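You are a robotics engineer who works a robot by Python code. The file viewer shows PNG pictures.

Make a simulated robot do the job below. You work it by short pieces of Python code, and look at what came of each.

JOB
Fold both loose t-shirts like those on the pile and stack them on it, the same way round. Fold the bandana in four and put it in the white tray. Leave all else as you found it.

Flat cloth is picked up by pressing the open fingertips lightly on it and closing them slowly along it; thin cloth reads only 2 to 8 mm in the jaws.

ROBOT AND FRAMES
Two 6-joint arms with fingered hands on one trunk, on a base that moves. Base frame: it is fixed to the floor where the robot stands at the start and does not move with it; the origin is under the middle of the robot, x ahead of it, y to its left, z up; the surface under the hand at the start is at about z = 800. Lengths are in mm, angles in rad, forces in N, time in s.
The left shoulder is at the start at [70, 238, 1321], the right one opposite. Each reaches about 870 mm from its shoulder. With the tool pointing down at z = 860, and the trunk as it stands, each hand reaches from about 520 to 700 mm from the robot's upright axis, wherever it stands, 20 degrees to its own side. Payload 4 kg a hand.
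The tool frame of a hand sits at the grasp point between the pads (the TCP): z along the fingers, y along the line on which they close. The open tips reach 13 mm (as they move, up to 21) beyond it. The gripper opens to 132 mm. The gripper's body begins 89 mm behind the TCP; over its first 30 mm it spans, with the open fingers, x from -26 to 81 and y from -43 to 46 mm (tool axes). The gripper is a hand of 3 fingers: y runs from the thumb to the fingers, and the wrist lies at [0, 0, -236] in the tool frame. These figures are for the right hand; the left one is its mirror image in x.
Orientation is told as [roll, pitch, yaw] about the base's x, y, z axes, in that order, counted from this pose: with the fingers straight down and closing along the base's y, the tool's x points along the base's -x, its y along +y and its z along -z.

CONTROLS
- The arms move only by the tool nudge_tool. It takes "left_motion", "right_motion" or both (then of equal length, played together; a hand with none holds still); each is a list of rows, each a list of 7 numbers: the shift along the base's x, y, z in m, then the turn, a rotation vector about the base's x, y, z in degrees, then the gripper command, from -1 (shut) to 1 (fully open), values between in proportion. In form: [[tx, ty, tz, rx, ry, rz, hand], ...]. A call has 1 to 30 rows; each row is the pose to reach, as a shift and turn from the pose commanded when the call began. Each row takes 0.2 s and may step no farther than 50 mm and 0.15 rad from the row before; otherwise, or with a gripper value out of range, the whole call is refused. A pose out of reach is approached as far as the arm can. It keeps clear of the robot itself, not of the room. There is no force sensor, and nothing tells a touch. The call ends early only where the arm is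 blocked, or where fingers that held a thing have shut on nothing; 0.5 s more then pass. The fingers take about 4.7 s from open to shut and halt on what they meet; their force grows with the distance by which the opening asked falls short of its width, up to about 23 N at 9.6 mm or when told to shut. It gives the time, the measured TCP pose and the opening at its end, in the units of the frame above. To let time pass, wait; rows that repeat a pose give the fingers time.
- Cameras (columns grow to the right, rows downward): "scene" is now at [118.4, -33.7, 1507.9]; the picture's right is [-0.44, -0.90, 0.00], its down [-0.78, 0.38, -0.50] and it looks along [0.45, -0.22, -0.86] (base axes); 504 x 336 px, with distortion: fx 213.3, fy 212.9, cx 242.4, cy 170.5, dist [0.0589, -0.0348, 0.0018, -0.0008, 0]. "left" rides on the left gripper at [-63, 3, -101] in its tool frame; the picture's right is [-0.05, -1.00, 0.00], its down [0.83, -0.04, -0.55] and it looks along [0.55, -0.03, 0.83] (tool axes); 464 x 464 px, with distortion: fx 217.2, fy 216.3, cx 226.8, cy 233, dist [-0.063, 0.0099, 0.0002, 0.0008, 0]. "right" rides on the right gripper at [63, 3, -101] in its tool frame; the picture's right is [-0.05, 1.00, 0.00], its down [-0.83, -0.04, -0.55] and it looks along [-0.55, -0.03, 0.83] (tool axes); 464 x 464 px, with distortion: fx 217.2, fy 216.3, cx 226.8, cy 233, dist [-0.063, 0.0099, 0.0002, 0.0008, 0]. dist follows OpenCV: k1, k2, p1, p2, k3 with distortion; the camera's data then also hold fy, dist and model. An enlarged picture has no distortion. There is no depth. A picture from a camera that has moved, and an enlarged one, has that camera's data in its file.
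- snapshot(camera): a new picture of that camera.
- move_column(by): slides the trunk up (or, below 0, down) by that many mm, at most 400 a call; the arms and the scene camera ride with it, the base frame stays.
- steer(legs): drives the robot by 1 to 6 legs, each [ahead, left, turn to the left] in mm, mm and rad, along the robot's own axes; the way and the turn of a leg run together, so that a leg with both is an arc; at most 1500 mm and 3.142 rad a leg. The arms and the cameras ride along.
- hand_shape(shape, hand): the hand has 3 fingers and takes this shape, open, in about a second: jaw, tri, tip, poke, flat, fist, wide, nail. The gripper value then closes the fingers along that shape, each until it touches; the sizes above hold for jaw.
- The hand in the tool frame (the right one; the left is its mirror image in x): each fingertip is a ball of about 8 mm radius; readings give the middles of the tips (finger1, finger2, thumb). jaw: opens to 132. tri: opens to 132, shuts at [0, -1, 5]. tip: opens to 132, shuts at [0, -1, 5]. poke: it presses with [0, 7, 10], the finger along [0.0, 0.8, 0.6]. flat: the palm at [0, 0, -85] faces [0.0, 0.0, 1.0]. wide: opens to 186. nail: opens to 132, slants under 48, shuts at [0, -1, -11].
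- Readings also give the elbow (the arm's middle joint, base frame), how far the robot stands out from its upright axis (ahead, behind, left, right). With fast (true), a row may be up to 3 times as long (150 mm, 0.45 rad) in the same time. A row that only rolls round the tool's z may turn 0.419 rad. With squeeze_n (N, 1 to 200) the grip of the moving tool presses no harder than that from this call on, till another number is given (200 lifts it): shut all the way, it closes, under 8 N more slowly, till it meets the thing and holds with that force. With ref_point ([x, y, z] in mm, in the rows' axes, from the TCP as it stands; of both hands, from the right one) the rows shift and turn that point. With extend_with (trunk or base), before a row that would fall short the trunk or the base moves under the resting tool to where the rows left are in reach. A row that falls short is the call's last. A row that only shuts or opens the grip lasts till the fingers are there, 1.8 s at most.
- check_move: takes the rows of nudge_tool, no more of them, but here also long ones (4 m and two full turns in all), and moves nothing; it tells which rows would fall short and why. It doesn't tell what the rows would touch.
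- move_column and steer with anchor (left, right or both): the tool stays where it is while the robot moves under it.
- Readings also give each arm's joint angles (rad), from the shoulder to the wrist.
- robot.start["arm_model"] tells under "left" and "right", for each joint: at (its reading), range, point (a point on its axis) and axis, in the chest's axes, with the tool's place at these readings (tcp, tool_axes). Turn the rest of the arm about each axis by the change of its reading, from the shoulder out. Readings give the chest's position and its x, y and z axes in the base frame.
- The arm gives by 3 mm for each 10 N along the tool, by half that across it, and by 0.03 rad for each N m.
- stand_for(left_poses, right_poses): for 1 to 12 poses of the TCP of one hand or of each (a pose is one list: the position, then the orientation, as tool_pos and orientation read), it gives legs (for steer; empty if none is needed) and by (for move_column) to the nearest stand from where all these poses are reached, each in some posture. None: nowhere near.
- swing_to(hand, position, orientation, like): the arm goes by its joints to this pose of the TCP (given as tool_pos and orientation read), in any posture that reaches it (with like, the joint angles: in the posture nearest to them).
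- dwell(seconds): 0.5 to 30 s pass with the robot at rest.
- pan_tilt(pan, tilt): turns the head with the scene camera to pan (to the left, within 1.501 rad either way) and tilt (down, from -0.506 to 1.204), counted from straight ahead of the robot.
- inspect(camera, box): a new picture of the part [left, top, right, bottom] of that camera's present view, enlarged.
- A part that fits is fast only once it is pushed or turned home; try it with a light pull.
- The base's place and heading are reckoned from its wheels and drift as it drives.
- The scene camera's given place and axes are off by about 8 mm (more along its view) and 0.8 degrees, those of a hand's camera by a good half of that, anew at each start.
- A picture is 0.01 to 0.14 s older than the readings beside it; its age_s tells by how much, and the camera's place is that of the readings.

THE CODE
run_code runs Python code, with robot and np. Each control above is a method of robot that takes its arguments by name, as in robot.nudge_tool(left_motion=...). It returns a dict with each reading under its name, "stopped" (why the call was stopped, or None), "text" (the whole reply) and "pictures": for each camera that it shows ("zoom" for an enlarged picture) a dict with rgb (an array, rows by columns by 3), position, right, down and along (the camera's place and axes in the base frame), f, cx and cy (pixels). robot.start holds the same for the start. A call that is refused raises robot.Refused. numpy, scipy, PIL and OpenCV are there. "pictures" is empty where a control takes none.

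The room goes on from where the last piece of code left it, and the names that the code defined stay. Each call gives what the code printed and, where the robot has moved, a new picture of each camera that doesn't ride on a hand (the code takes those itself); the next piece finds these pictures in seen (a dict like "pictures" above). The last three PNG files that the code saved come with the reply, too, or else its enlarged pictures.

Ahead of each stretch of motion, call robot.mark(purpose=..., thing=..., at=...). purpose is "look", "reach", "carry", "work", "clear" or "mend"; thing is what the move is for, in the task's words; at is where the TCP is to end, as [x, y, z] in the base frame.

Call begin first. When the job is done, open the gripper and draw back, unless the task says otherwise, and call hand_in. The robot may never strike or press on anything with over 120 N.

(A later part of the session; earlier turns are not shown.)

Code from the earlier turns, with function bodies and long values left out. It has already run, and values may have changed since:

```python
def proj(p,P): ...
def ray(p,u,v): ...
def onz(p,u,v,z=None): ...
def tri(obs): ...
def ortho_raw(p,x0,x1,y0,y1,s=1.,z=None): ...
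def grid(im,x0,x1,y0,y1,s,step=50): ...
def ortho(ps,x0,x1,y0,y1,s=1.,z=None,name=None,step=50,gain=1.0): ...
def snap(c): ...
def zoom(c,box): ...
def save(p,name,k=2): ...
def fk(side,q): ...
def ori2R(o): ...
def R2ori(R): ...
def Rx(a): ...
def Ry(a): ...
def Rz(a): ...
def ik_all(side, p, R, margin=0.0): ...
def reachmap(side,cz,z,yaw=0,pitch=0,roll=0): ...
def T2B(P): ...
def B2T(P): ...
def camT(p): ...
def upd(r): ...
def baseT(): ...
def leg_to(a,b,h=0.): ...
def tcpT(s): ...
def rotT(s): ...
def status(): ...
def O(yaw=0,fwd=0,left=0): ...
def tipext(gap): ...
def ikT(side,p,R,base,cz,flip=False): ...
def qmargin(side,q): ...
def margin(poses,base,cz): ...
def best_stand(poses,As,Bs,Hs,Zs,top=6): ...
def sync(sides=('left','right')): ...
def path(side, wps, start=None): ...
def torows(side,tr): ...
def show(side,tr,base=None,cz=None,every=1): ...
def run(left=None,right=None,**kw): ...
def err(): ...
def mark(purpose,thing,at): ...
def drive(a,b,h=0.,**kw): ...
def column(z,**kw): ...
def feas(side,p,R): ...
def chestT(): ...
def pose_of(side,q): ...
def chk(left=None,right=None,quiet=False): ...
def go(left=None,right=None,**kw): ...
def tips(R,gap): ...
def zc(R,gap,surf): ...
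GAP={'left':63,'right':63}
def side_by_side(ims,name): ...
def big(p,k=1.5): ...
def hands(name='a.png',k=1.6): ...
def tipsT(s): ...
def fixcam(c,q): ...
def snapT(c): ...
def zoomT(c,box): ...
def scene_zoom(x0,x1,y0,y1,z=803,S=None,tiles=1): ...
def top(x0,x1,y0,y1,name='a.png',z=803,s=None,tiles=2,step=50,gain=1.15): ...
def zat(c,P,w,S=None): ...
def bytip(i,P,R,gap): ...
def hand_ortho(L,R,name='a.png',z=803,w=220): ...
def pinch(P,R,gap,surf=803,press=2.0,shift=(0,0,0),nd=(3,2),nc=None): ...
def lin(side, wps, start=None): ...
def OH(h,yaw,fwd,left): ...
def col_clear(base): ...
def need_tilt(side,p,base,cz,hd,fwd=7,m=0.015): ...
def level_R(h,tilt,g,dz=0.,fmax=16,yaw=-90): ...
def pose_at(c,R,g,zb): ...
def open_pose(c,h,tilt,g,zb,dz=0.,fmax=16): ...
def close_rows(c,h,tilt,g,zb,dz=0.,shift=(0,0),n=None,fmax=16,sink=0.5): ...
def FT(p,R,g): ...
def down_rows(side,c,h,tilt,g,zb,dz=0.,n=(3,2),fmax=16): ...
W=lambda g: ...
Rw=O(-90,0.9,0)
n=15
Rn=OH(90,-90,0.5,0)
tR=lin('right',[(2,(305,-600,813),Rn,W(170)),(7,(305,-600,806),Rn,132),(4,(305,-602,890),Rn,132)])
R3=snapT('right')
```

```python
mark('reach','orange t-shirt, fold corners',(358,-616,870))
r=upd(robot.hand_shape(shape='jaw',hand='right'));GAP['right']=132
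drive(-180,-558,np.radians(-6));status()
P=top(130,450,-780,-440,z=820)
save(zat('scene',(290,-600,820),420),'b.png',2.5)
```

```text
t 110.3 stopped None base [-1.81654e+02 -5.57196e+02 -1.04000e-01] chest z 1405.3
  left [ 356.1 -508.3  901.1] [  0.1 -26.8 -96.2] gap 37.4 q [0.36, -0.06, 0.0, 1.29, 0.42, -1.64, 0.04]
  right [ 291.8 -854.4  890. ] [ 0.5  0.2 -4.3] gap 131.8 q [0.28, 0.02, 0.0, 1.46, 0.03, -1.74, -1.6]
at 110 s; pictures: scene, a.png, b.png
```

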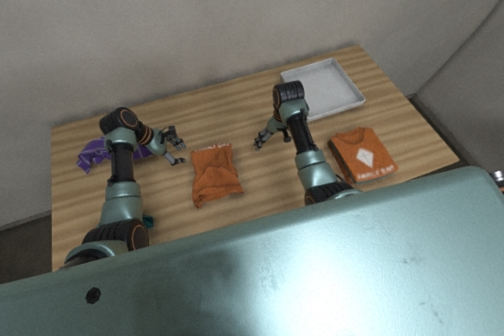

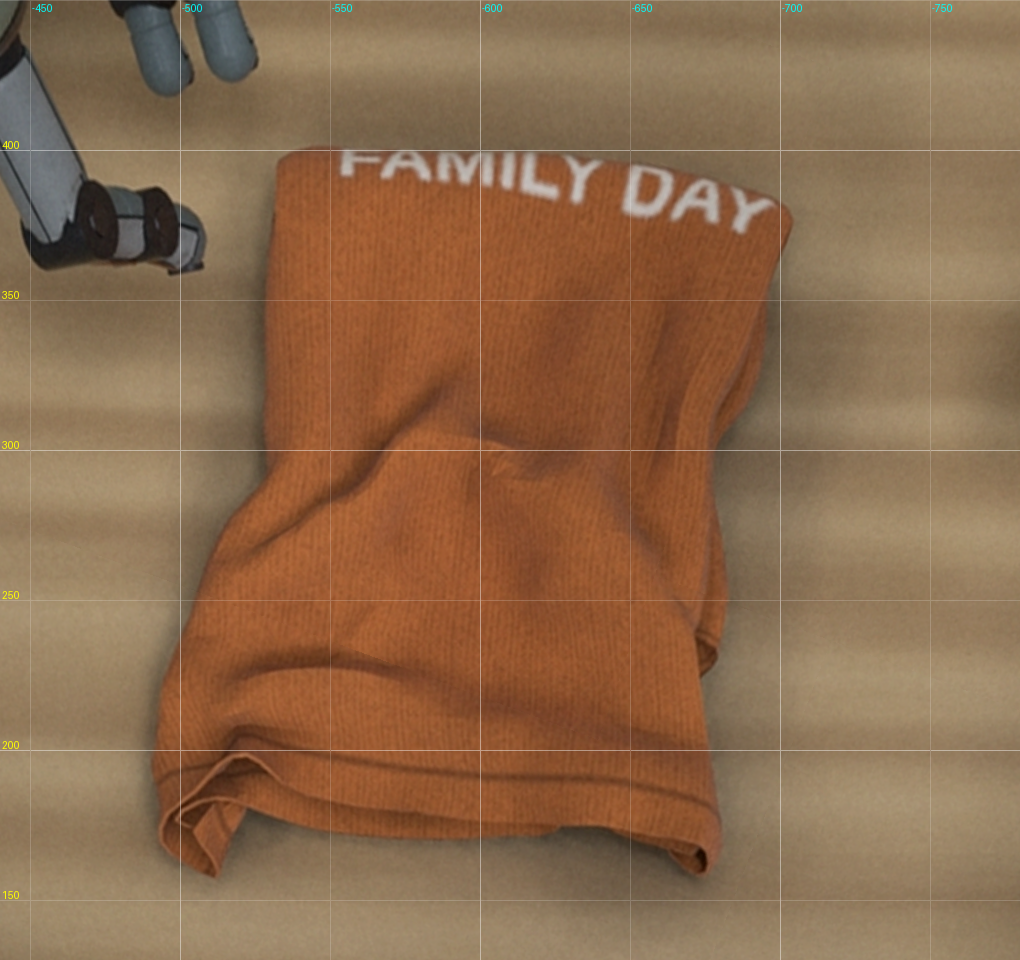

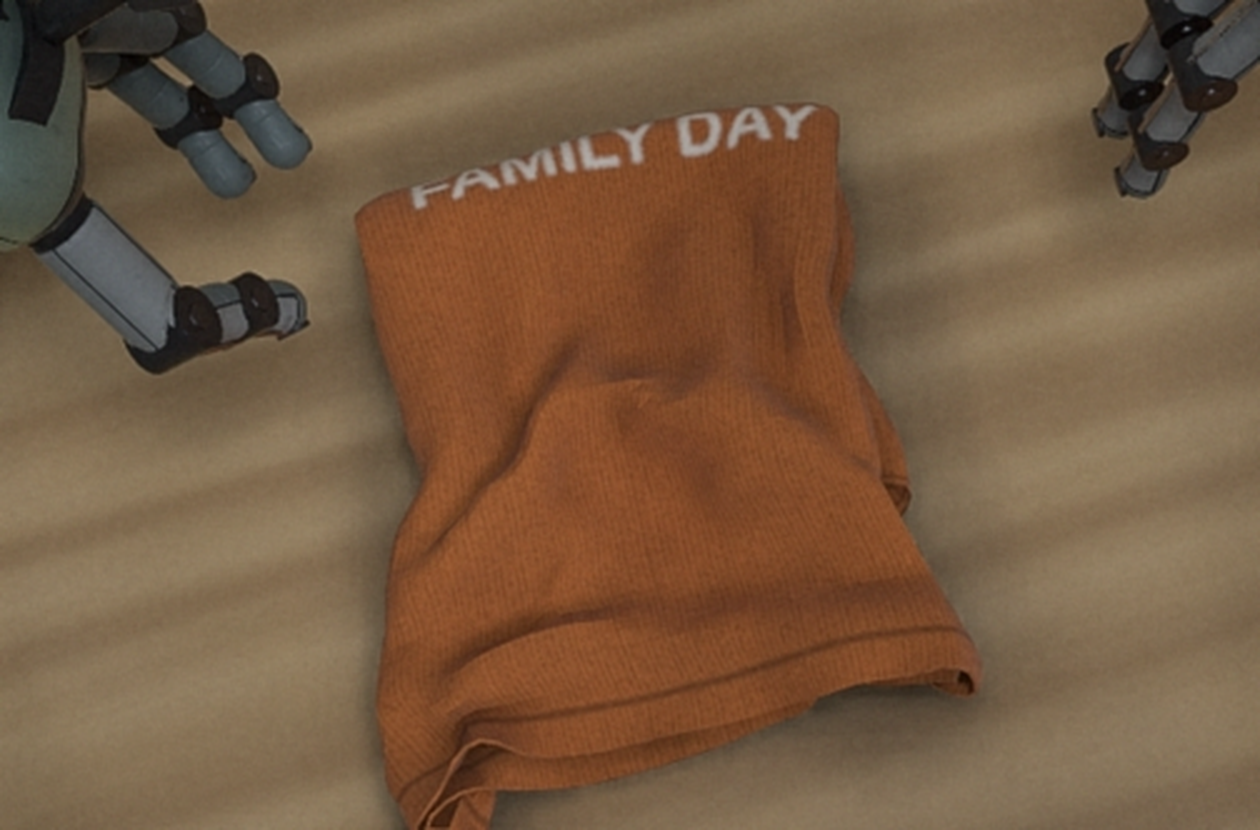

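```python
def OP(h,tilt,pitch,f0=14): return Rz(np.radians(h))@Ry(-np.radians(pitch))@O(-90,f0,tilt)
def pair(c,h,half,tilt,pitch,f0=14):
    e=Rz(np.radians(h))@np.array([0,half,0.]);c=np.array(c,float)
    return [('left',c+e,OP(h,-tilt,pitch,f0)),('right',c-e,OP(h,tilt,pitch,f0))]
b=baseT()
for t in (26,30,34,38):
    print('tilt',t,'pinch',round(margin(pair((364,-614,825),-7,58,t,0),b,1405),3),'lift',[round(margin(pair(c,-7,58,t,p),b,1405),3) for c,p in(((360,-614,900),0),((350,-612,980),8),((350,-612,1020),15),((370,-614,1020),15))])
    seq=[((330,-1165,1068),10),((230,-1165,1055),15),((130,-1165,985),25),((52,-1165,880),38)]
    ps=sum([pair(c,0,58,t,p) for c,p in seq],[])
    print('   ',best_stand(ps,[-300,-330,-360,-390],[-1165],[0],[1405,1450,1490],3))
```

```text
tilt 26 pinch 0.001 lift [np.float64(-0.036), np.float64(-0.118), np.float64(-0.174), np.float64(-0.144)]
    [(np.float64(-0.082), -390, -1165, 0, 1490), (np.float64(-0.107), -360, -1165, 0, 1490), (np.float64(-0.119), -390, -1165, 0, 1450)]
tilt 30 pinch 0.033 lift [np.float64(0.002), np.float64(-0.065), np.float64(-0.11), np.float64(-0.086)]
    [(np.float64(-0.032), -390, -1165, 0, 1490), (np.float64(-0.052), -360, -1165, 0, 1490), (np.float64(-0.062), -390, -1165, 0, 1450)]
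tilt 34 pinch 0.062 lift [np.float64(0.039), np.float64(-0.014), np.float64(-0.049), np.float64(-0.031)]
    [(np.float64(0.015), -390, -1165, 0, 1490), (np.float64(0.0), -360, -1165, 0, 1490), (np.float64(-0.008), -390, -1165, 0, 1450)]
tilt 38 pinch 0.09 lift [np.float64(0.073), np.float64(0.033), np.float64(0.008), np.float64(0.021)]
    [(np.float64(0.058), -390, -1165, 0, 1490), (np.float64(0.047), -360, -1165, 0, 1490), (np.float64(0.042), -390, -1165, 0, 1450)]
at 110 s; pictures: none, as the robot has not moved
```

```python
HH=-7
cL=(368,-557);cR=(353,-671)
pL=open_pose(cL,HH,-30,32,850);pR=open_pose(cR,HH,30,32,850)
tL=path('left',[(14,*pL)]);tR=path('right',[(8,(335,-740,885),OH(HH,-40,5,17),75),(6,*pR)])
tR=path('right',[(9,(335,-740,885),OH(HH,-54,5,18),70),(6,*pR)])
show('left',tL,every=0);show('right',tR,every=0)
go(tL,tR);err()
L3,R3=hands('b.png');hand_ortho(L3,R3,'a.png',z=820)
```

```text
left min margin 0.028 at 13 of 14
right min margin 0.022 at 14 of 15
  left meas-cmd [-0.5  1.2 -0.4] tips [[-12.4, 23.2, 4.8], [12.6, 24.1, 5.2], [0.2, -25.5, 4.0]] gap 32.8
  right meas-cmd [0.3 0.8 0.5] tips [[12.5, 24.8, 4.9], [-12.2, 24.3, 4.7], [0.2, -23.8, 4.3]] gap 32.8
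at 114 s; pictures: scene, b.png, a.png
```

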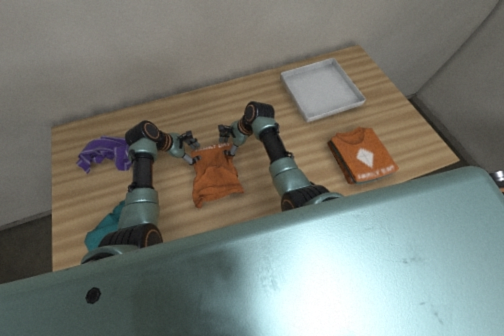

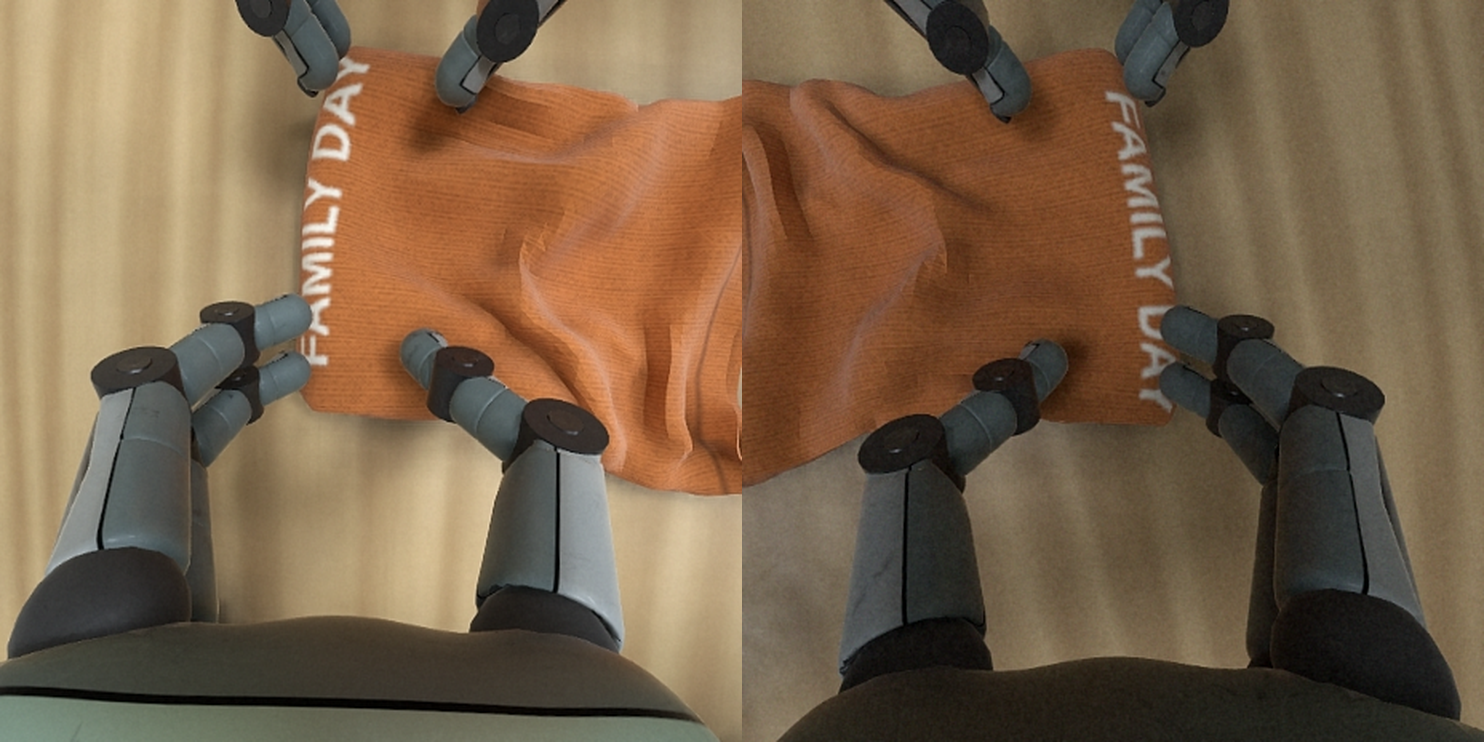

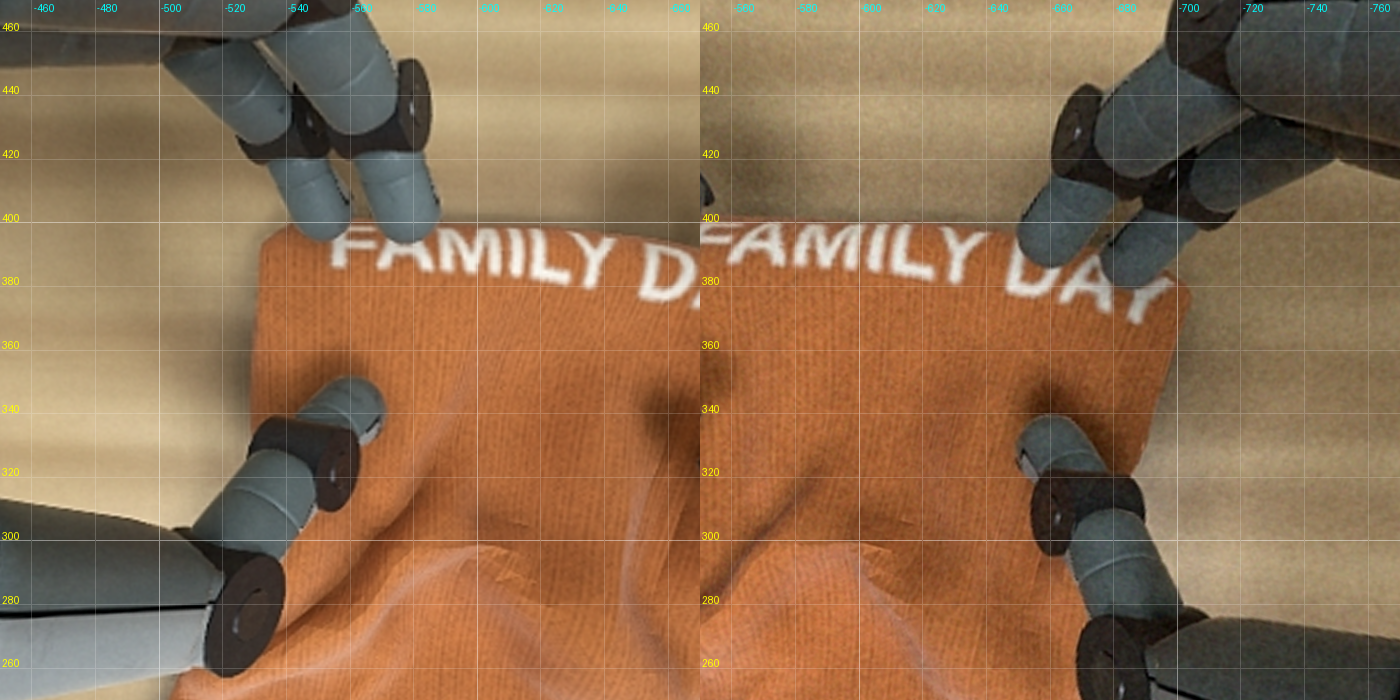

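```python
cL=(366,-557);cR=(352,-671)
tL=down_rows('left',cL,HH,-30,32,807);tR=down_rows('right',cR,HH,30,32,807)
go(tL,tR);err();print(tipsT('left').round(1),tipsT('right').round(1))
L3,R3=hands('a.png')
```

```text
left meas-cmd [0.6 1.1 3.4] tips [[-12.3, 23.5, 5.0], [12.6, 24.1, 5.2], [0.2, -25.5, 4.0]] gap 31.0
  right meas-cmd [-0.1  0.8  3.6] tips [[12.2, 23.5, 5.5], [-11.8, 24.5, 4.4], [-0.6, -24.7, 3.9]] gap 32.0
[[ 388.4 -572.9  830.6]
 [ 391.8 -551.6  818.1]
 [ 341.3 -559.6  818.1]] [[ 377.3 -658.9  830.1]
 [ 375.5 -680.2  819.3]
 [ 328.8 -661.1  818.4]]
at 115 s; pictures: scene, a.png
```

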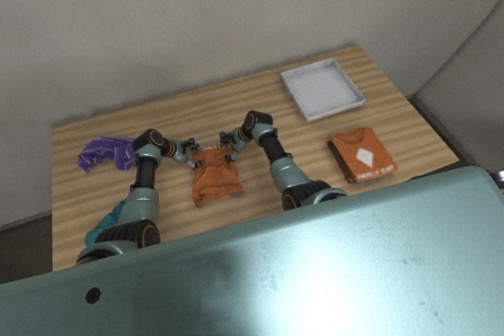

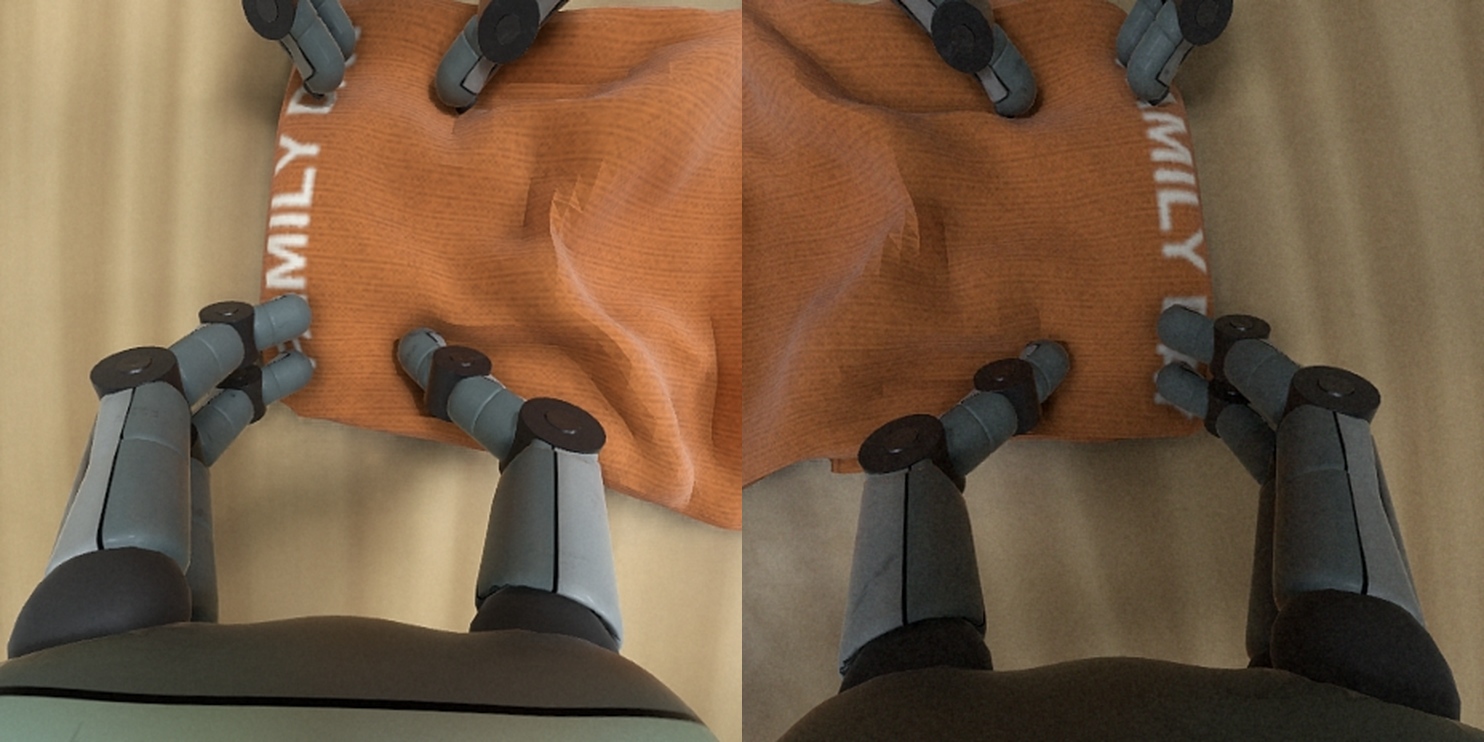

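```python
tL=[open_pose(cL,HH,-30,32,810.3)]+close_rows(cL,HH,-30,32,810.3,sink=0);tR=[open_pose(cR,HH,30,32,810.8)]+close_rows(cR,HH,30,32,810.8,sink=0)
go(tL,tR);err();print(tipsT('left').round(1),tipsT('right').round(1))
L3,R3=hands('a.png');save(zat('scene',(310,-610,820),380),'b.png',2.5)
```

```text
left meas-cmd [-0.4  0.9  0.2] tips [[-12.6, 7.2, 2.9], [12.0, 8.7, 2.7], [-0.9, -6.4, 0.6]] gap 7.6
  right meas-cmd [-0.2  1.1  0.5] tips [[11.6, 6.9, 2.7], [-11.9, 8.9, 4.5], [-0.1, -6.0, 0.6]] gap 7.2
[[ 370.8 -571.1  832. ]
 [ 374.7 -549.9  820.2]
 [ 358.3 -560.2  824.8]] [[ 360.  -657.4  832.4]
 [ 360.  -677.4  819.7]
 [ 345.9 -665.2  825.2]]
at 121 s; pictures: scene, a.png, b.png
```

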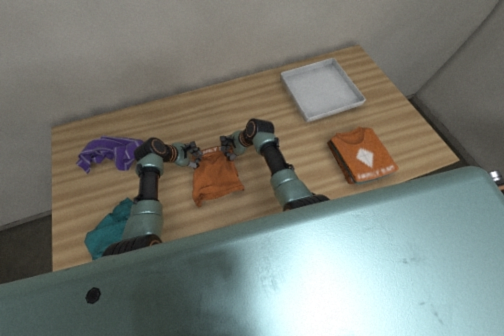

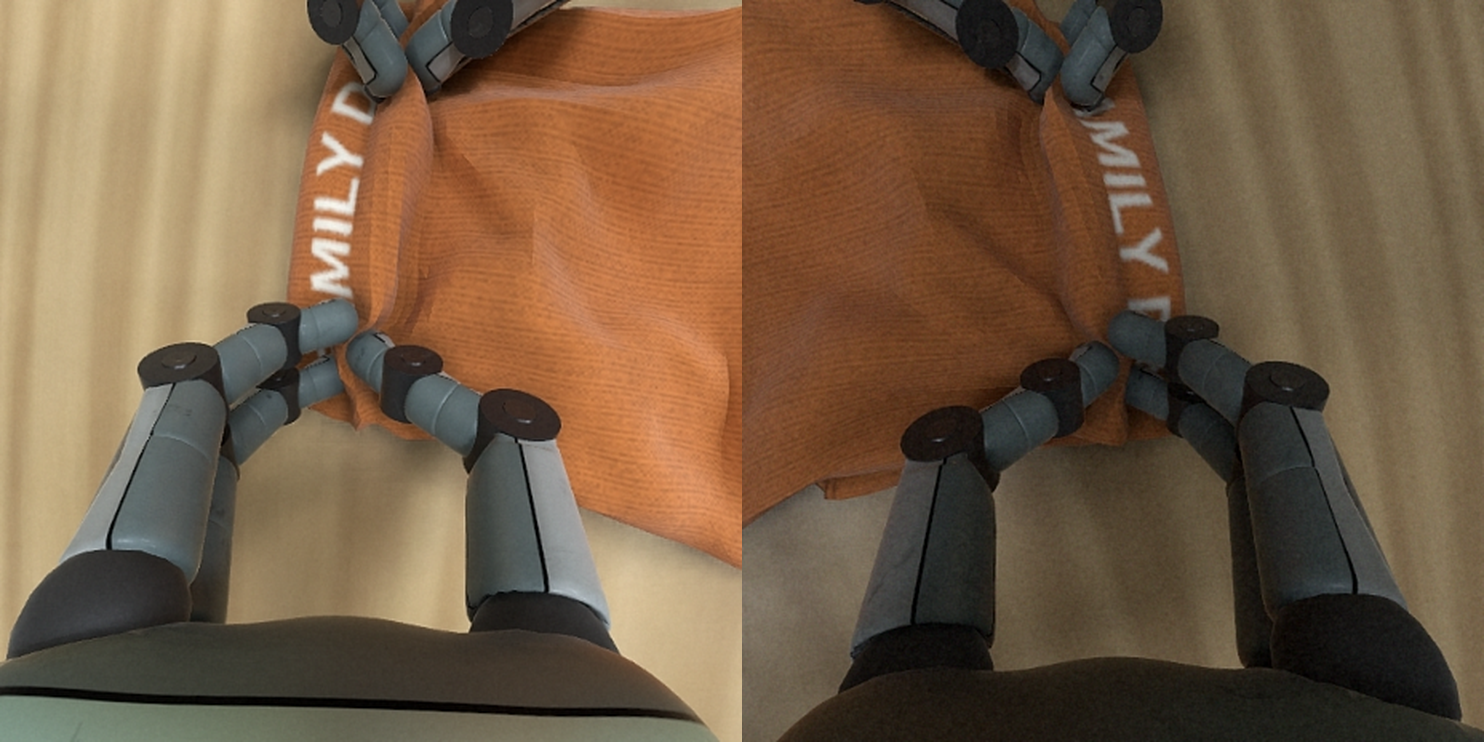

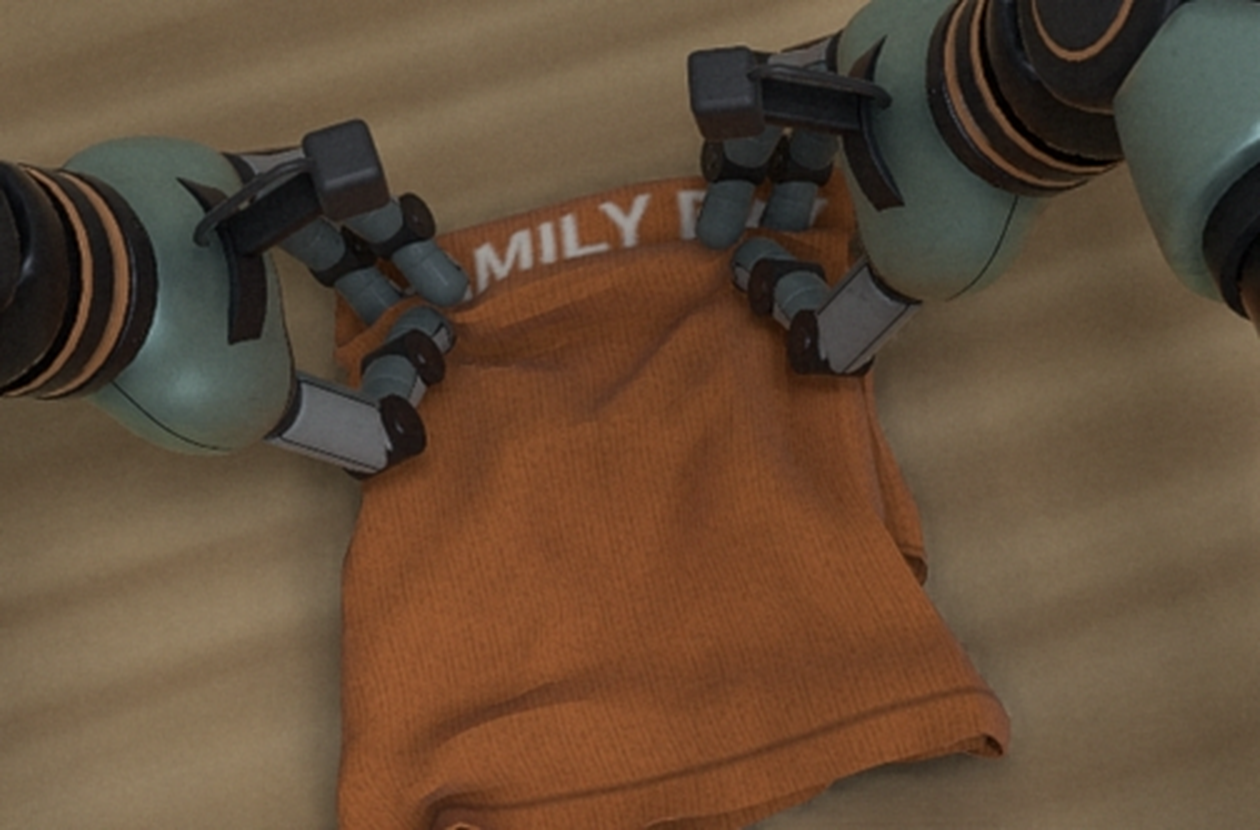

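```python
mark('carry','orange t-shirt, to the pile',(52,-1165,880))
def pair_path(wps,h):
    # wps: (n, centre, half, tilt, pitch, gap)
    L=[];R=[]
    for n,c,half,t,p,g in wps:
        a,b_=pair(c,h,half,t,p);L.append((n,a[1],a[2],g));R.append((n,b_[1],b_[2],g))
    return path('left',L),path('right',R)
print(tcpT('left'),tcpT('right'))
tL,tR=pair_path([(4,(356,-614,885),56,32,0,0),(4,(352,-613,965),58,36,6,0),(4,(362,-614,1028),58,39,15,0)],-7)
show('left',tL,every=0);show('right',tR,every=0)
go(tL,tR);column(1490);status();err()
L3,R3=hands('a.png');save(zat('scene',(350,-614,1000),420),'b.png',2.5)
```

```text
[ 364.44650954 -558.97040323  826.4       ] [ 351.37967296 -666.90222329  827.2       ]
left min margin 0.026 at 0 of 12
right min margin 0.020 at 0 of 12
t 125.0 stopped None base [-1.81677e+02 -5.57098e+02 -1.04000e-01] chest z 1490.3
  left [ 369.3 -555.6 1112.2] [  32.9  -37.5 -108.6] gap 6.5 q [0.14, -0.12, 0.0, 1.81, 0.56, -1.45, 0.04]
  right [ 355.  -670.7 1112. ] [ 32.8  37.2 -85. ] gap 6.1 q [0.13, -0.15, 0.0, 1.84, 0.52, -1.44, 0.06]
  left meas-cmd [0. 0. 0.] tips [[-12.2, 5.7, 2.9], [12.0, 7.7, 3.3], [0.2, -5.3, 0.9]] gap 6.5
  right meas-cmd [0. 0. 0.] tips [[12.0, 6.9, 4.1], [-11.9, 8.9, 4.5], [-0.1, -6.0, 0.6]] gap 6.1
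at 126 s; pictures: scene, a.png, b.png
```

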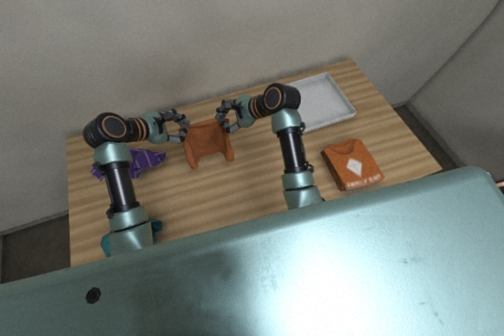

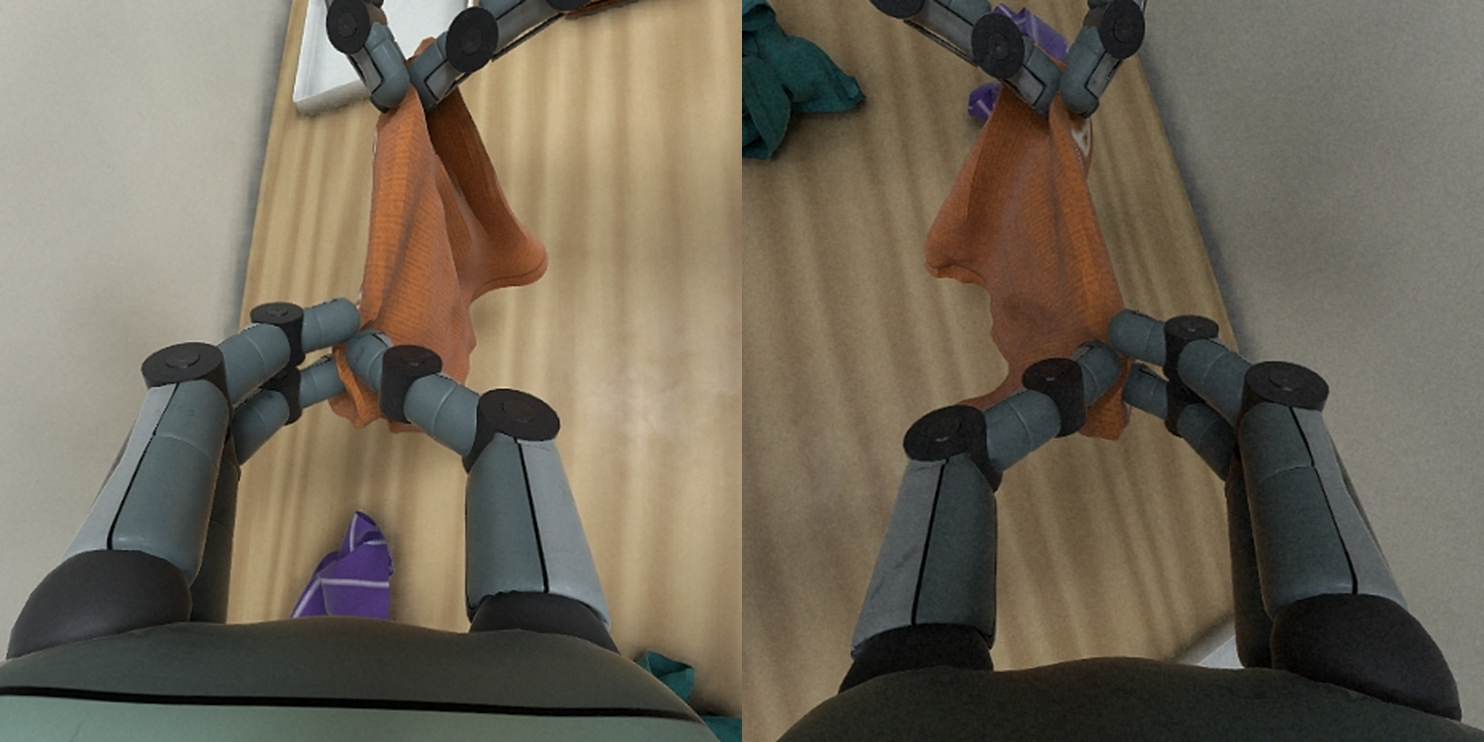

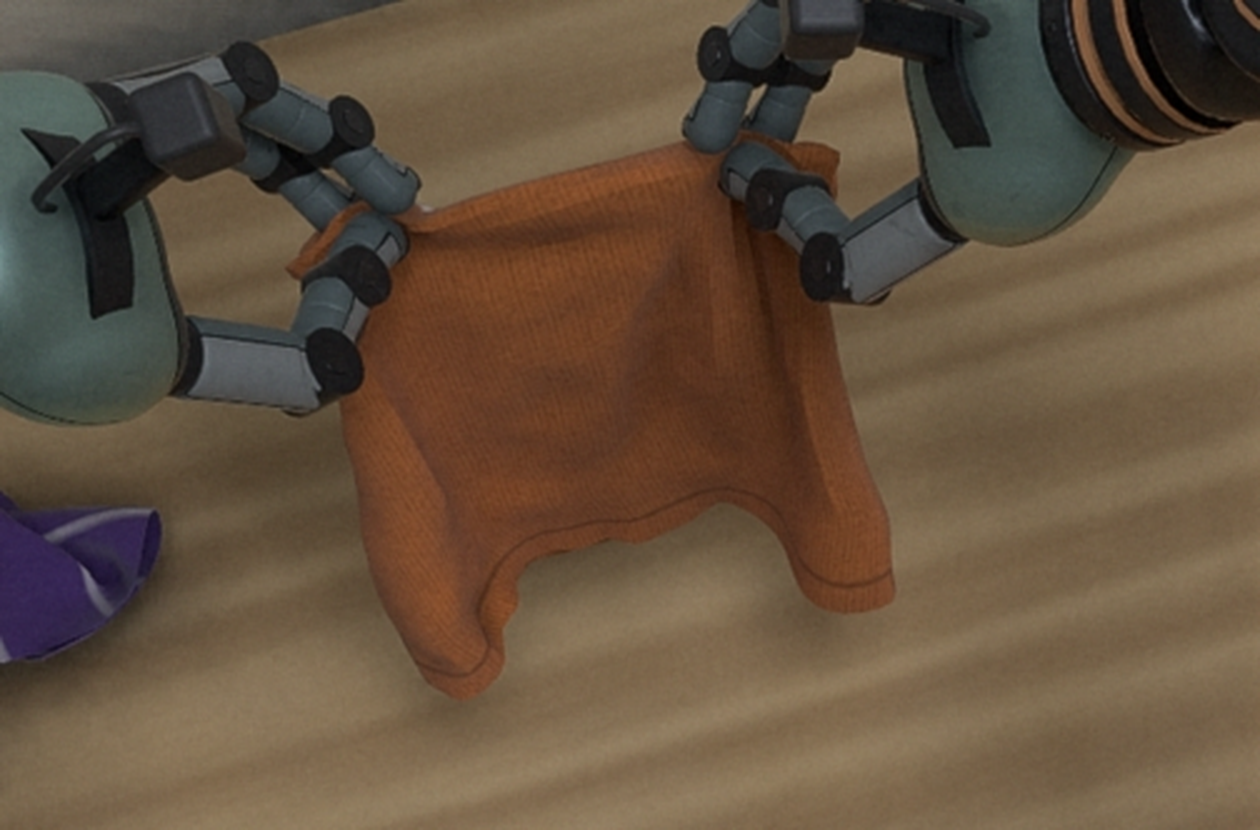

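```python
drive(-388,-1143,np.radians(-2.5));status()
L3,R3=hands('b.png');P=top(-20,420,-1400,-940,z=850)
```

```text
t 130.1 stopped None base [-4.004000e+02 -1.171939e+03 -5.600000e-02] chest z 1490.2
  left [  153.5 -1143.6  1113.2] [  33.   -37.3 -106. ] gap 6.5 q [0.14, -0.12, 0.0, 1.82, 0.56, -1.45, 0.04]
  right [  144.5 -1258.6  1112.9] [ 32.9  37.4 -82.3] gap 6.1 q [0.13, -0.15, 0.0, 1.84, 0.52, -1.44, 0.06]
at 131 s; pictures: scene, b.png, a.png
```

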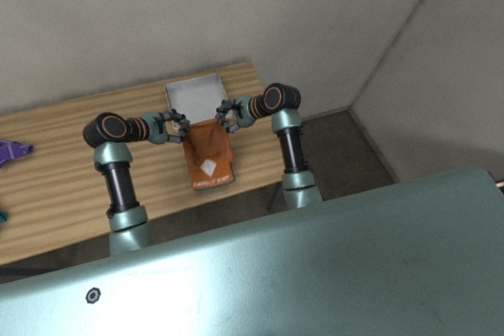

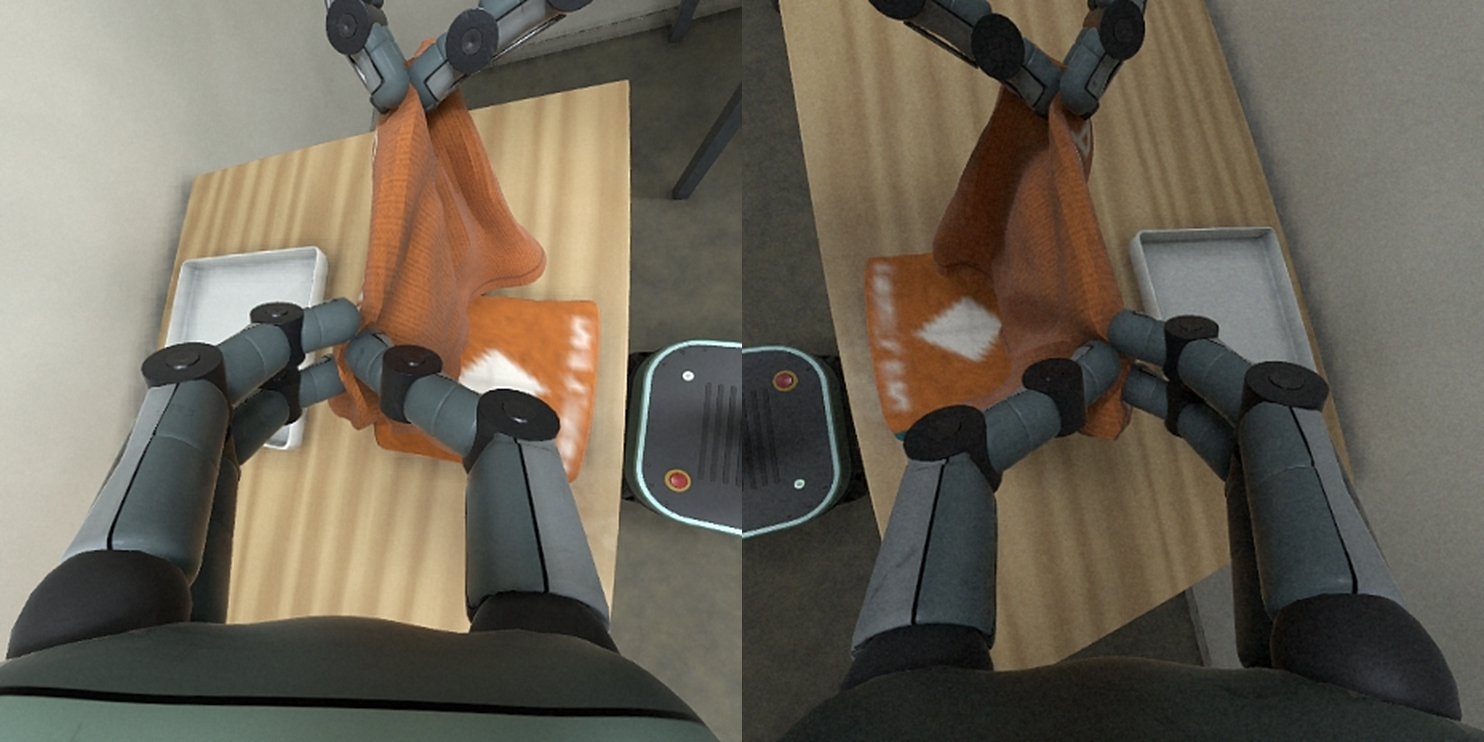

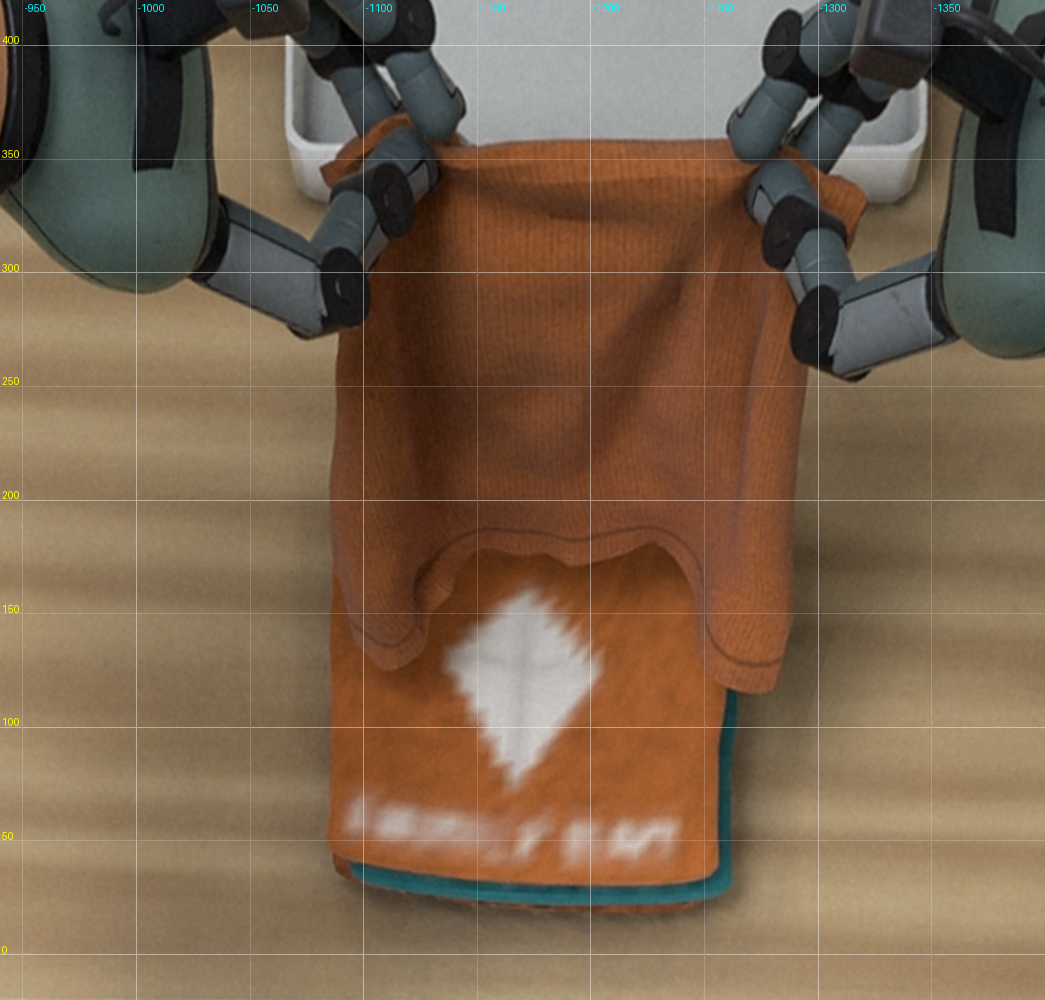

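```python
side_by_side([ortho(L3,-20,420,-1350,-1000,2,z=852,step=50),ortho(R3,-20,420,-1350,-1000,2,z=852,step=50,gain=1.4)],'a.png')
def line_pt(a,z,b0=-1171,a0=35,h=-3): return (a,b0+np.tan(np.radians(h))*(a-a0),z)
wps=[(5,line_pt(270,1108),58,35,12,0),(3,line_pt(312,1062),58,33,14,0),(4,line_pt(235,1040),58,33,14,0),(5,line_pt(130,975),58,34,20,0),(4,line_pt(62,905),58,35,32,0),(3,line_pt(36,876),58,36,42,0)]
tL,tR=pair_path(wps,-3)
show('left',tL,every=3);show('right',tR,every=0);chk(tL,tR)
```

```text
l 0 [  182. -1138.  1113.] step 30 0.02 gap 0 m 0.08 [0.25, -0.09, 0.0, 1.68, 0.57, -1.43, 0.05]
l 3 [  254. -1126.  1110.] step 22 0.02 gap 0 m 0.12 [0.49, -0.05, 0.0, 1.36, 0.56, -1.36, 0.04]
l 6 [  308. -1127.  1077.] step 26 0.02 gap 0 m 0.12 [0.66, -0.05, 0.0, 0.97, 0.56, -1.17, -0.07]
l 9 [  287. -1126.  1051.] step 21 0.00 gap 0 m 0.11 [0.57, -0.06, 0.0, 1.05, 0.55, -1.15, -0.09]
l 12 [  217. -1122.  1031.] step 23 0.02 gap 0 m 0.10 [0.3, -0.07, 0.0, 1.38, 0.53, -1.19, -0.07]
l 15 [  153. -1119.   990.] step 26 0.02 gap 0 m 0.09 [0.06, -0.08, 0.0, 1.53, 0.58, -1.08, -0.18]
l 18 [   95. -1116.   939.] step 27 0.05 gap 0 m 0.10 [-0.14, -0.07, 0.0, 1.53, 0.76, -0.83, -0.47]
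l 21 [   54. -1114.   893.] step 16 0.06 gap 0 m 0.11 [-0.24, -0.06, 0.0, 1.37, 1.2, -0.62, -1.01]
l 23 [   39. -1113.   876.] step 10 0.06 gap 0 m 0.12 [-0.24, -0.05, 0.0, 1.23, 1.59, -0.59, -1.47]
left min margin 0.080 at 0 of 24
right min margin -0.043 at 16 of 24
right hand would fall short: row 2, 13, 14, 15, 16, 17, 18, 19, 20, 21, 22, 23, 24 (row 2: the arm would meet the robot's body; short by 12.0 mm and 0.0 rad; another posture of the arm reaches the last pose; with extend_with the robot looks for a place from which the rows are in reach)
at 132 s; pictures: scene, a.png
```

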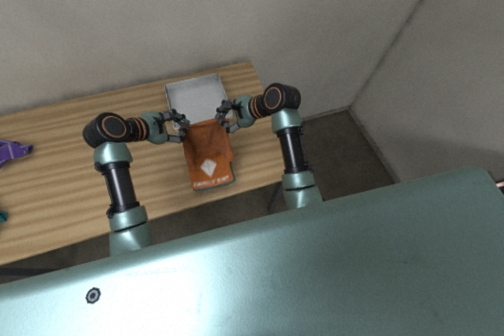

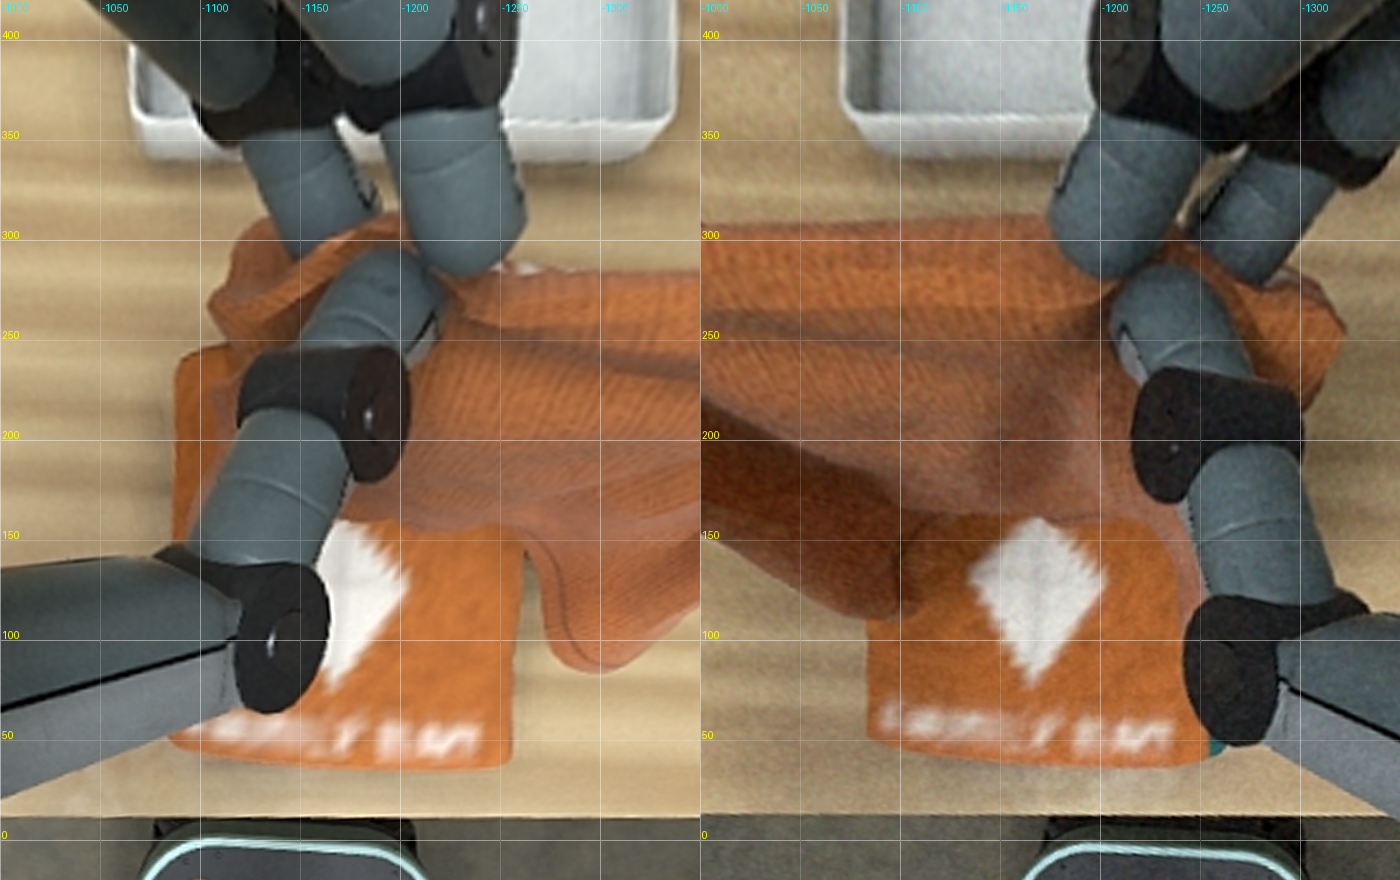

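```python
def pair(c,h,half,tilt,pitch,f0=14):
    e=Rz(np.radians(h))@np.array([0,half,0.]);c=np.array(c,float)
    tl,tr=(tilt,tilt) if np.isscalar(tilt) else tilt
    return [('left',c+e,OP(h,-tl,pitch,f0)),('right',c-e,OP(h,tr,pitch,f0))]
lp=lambda a,z:line_pt(a,z,-1170,38)
wps=[(5,lp(270,1108),58,(33,41),12,0),(3,lp(312,1062),58,(30,38),14,0),(4,lp(235,1038),58,(30,39),14,0),(5,lp(130,972),58,(30,41),20,0),(4,lp(66,903),58,(30,41),32,0),(3,lp(44,874),58,(30,41),40,0)]
tL,tR=pair_path(wps,-3)
show('left',tL,every=0);show('right',tR,every=0)
go(tL,tR);status();err()
L3,R3=hands('b.png');P=top(-20,340,-1360,-980,z=865)
```

```text
left min margin 0.057 at 17 of 24
right min margin 0.023 at 15 of 24
t 137.2 stopped None base [-3.979110e+02 -1.167742e+03 -5.800000e-02] chest z 1490.5
  left [   47.4 -1109.5   875.7] [  58.4  -22.7 -113.5] gap 6.1 q [-0.27, -0.09, 0.0, 1.31, 1.38, -0.48, -1.31]
  right [   42.3 -1225.1   876.8] [ 62.3  29.7 -63.8] gap 5.4 q [-0.18, -0.12, 0.0, 1.16, 1.51, -0.64, -1.43]
  left meas-cmd [0.4 2.9 1.7] tips [[-12.2, 5.7, 2.9], [12.0, 7.7, 3.3], [0.2, -5.3, 0.9]] gap 6.1
  right meas-cmd [1.4 3.2 2.8] tips [[12.3, 6.9, 2.8], [-12.0, 9.4, 5.4], [-0.3, -5.4, 0.6]] gap 5.4
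at 138 s; pictures: scene, b.png, a.png
```

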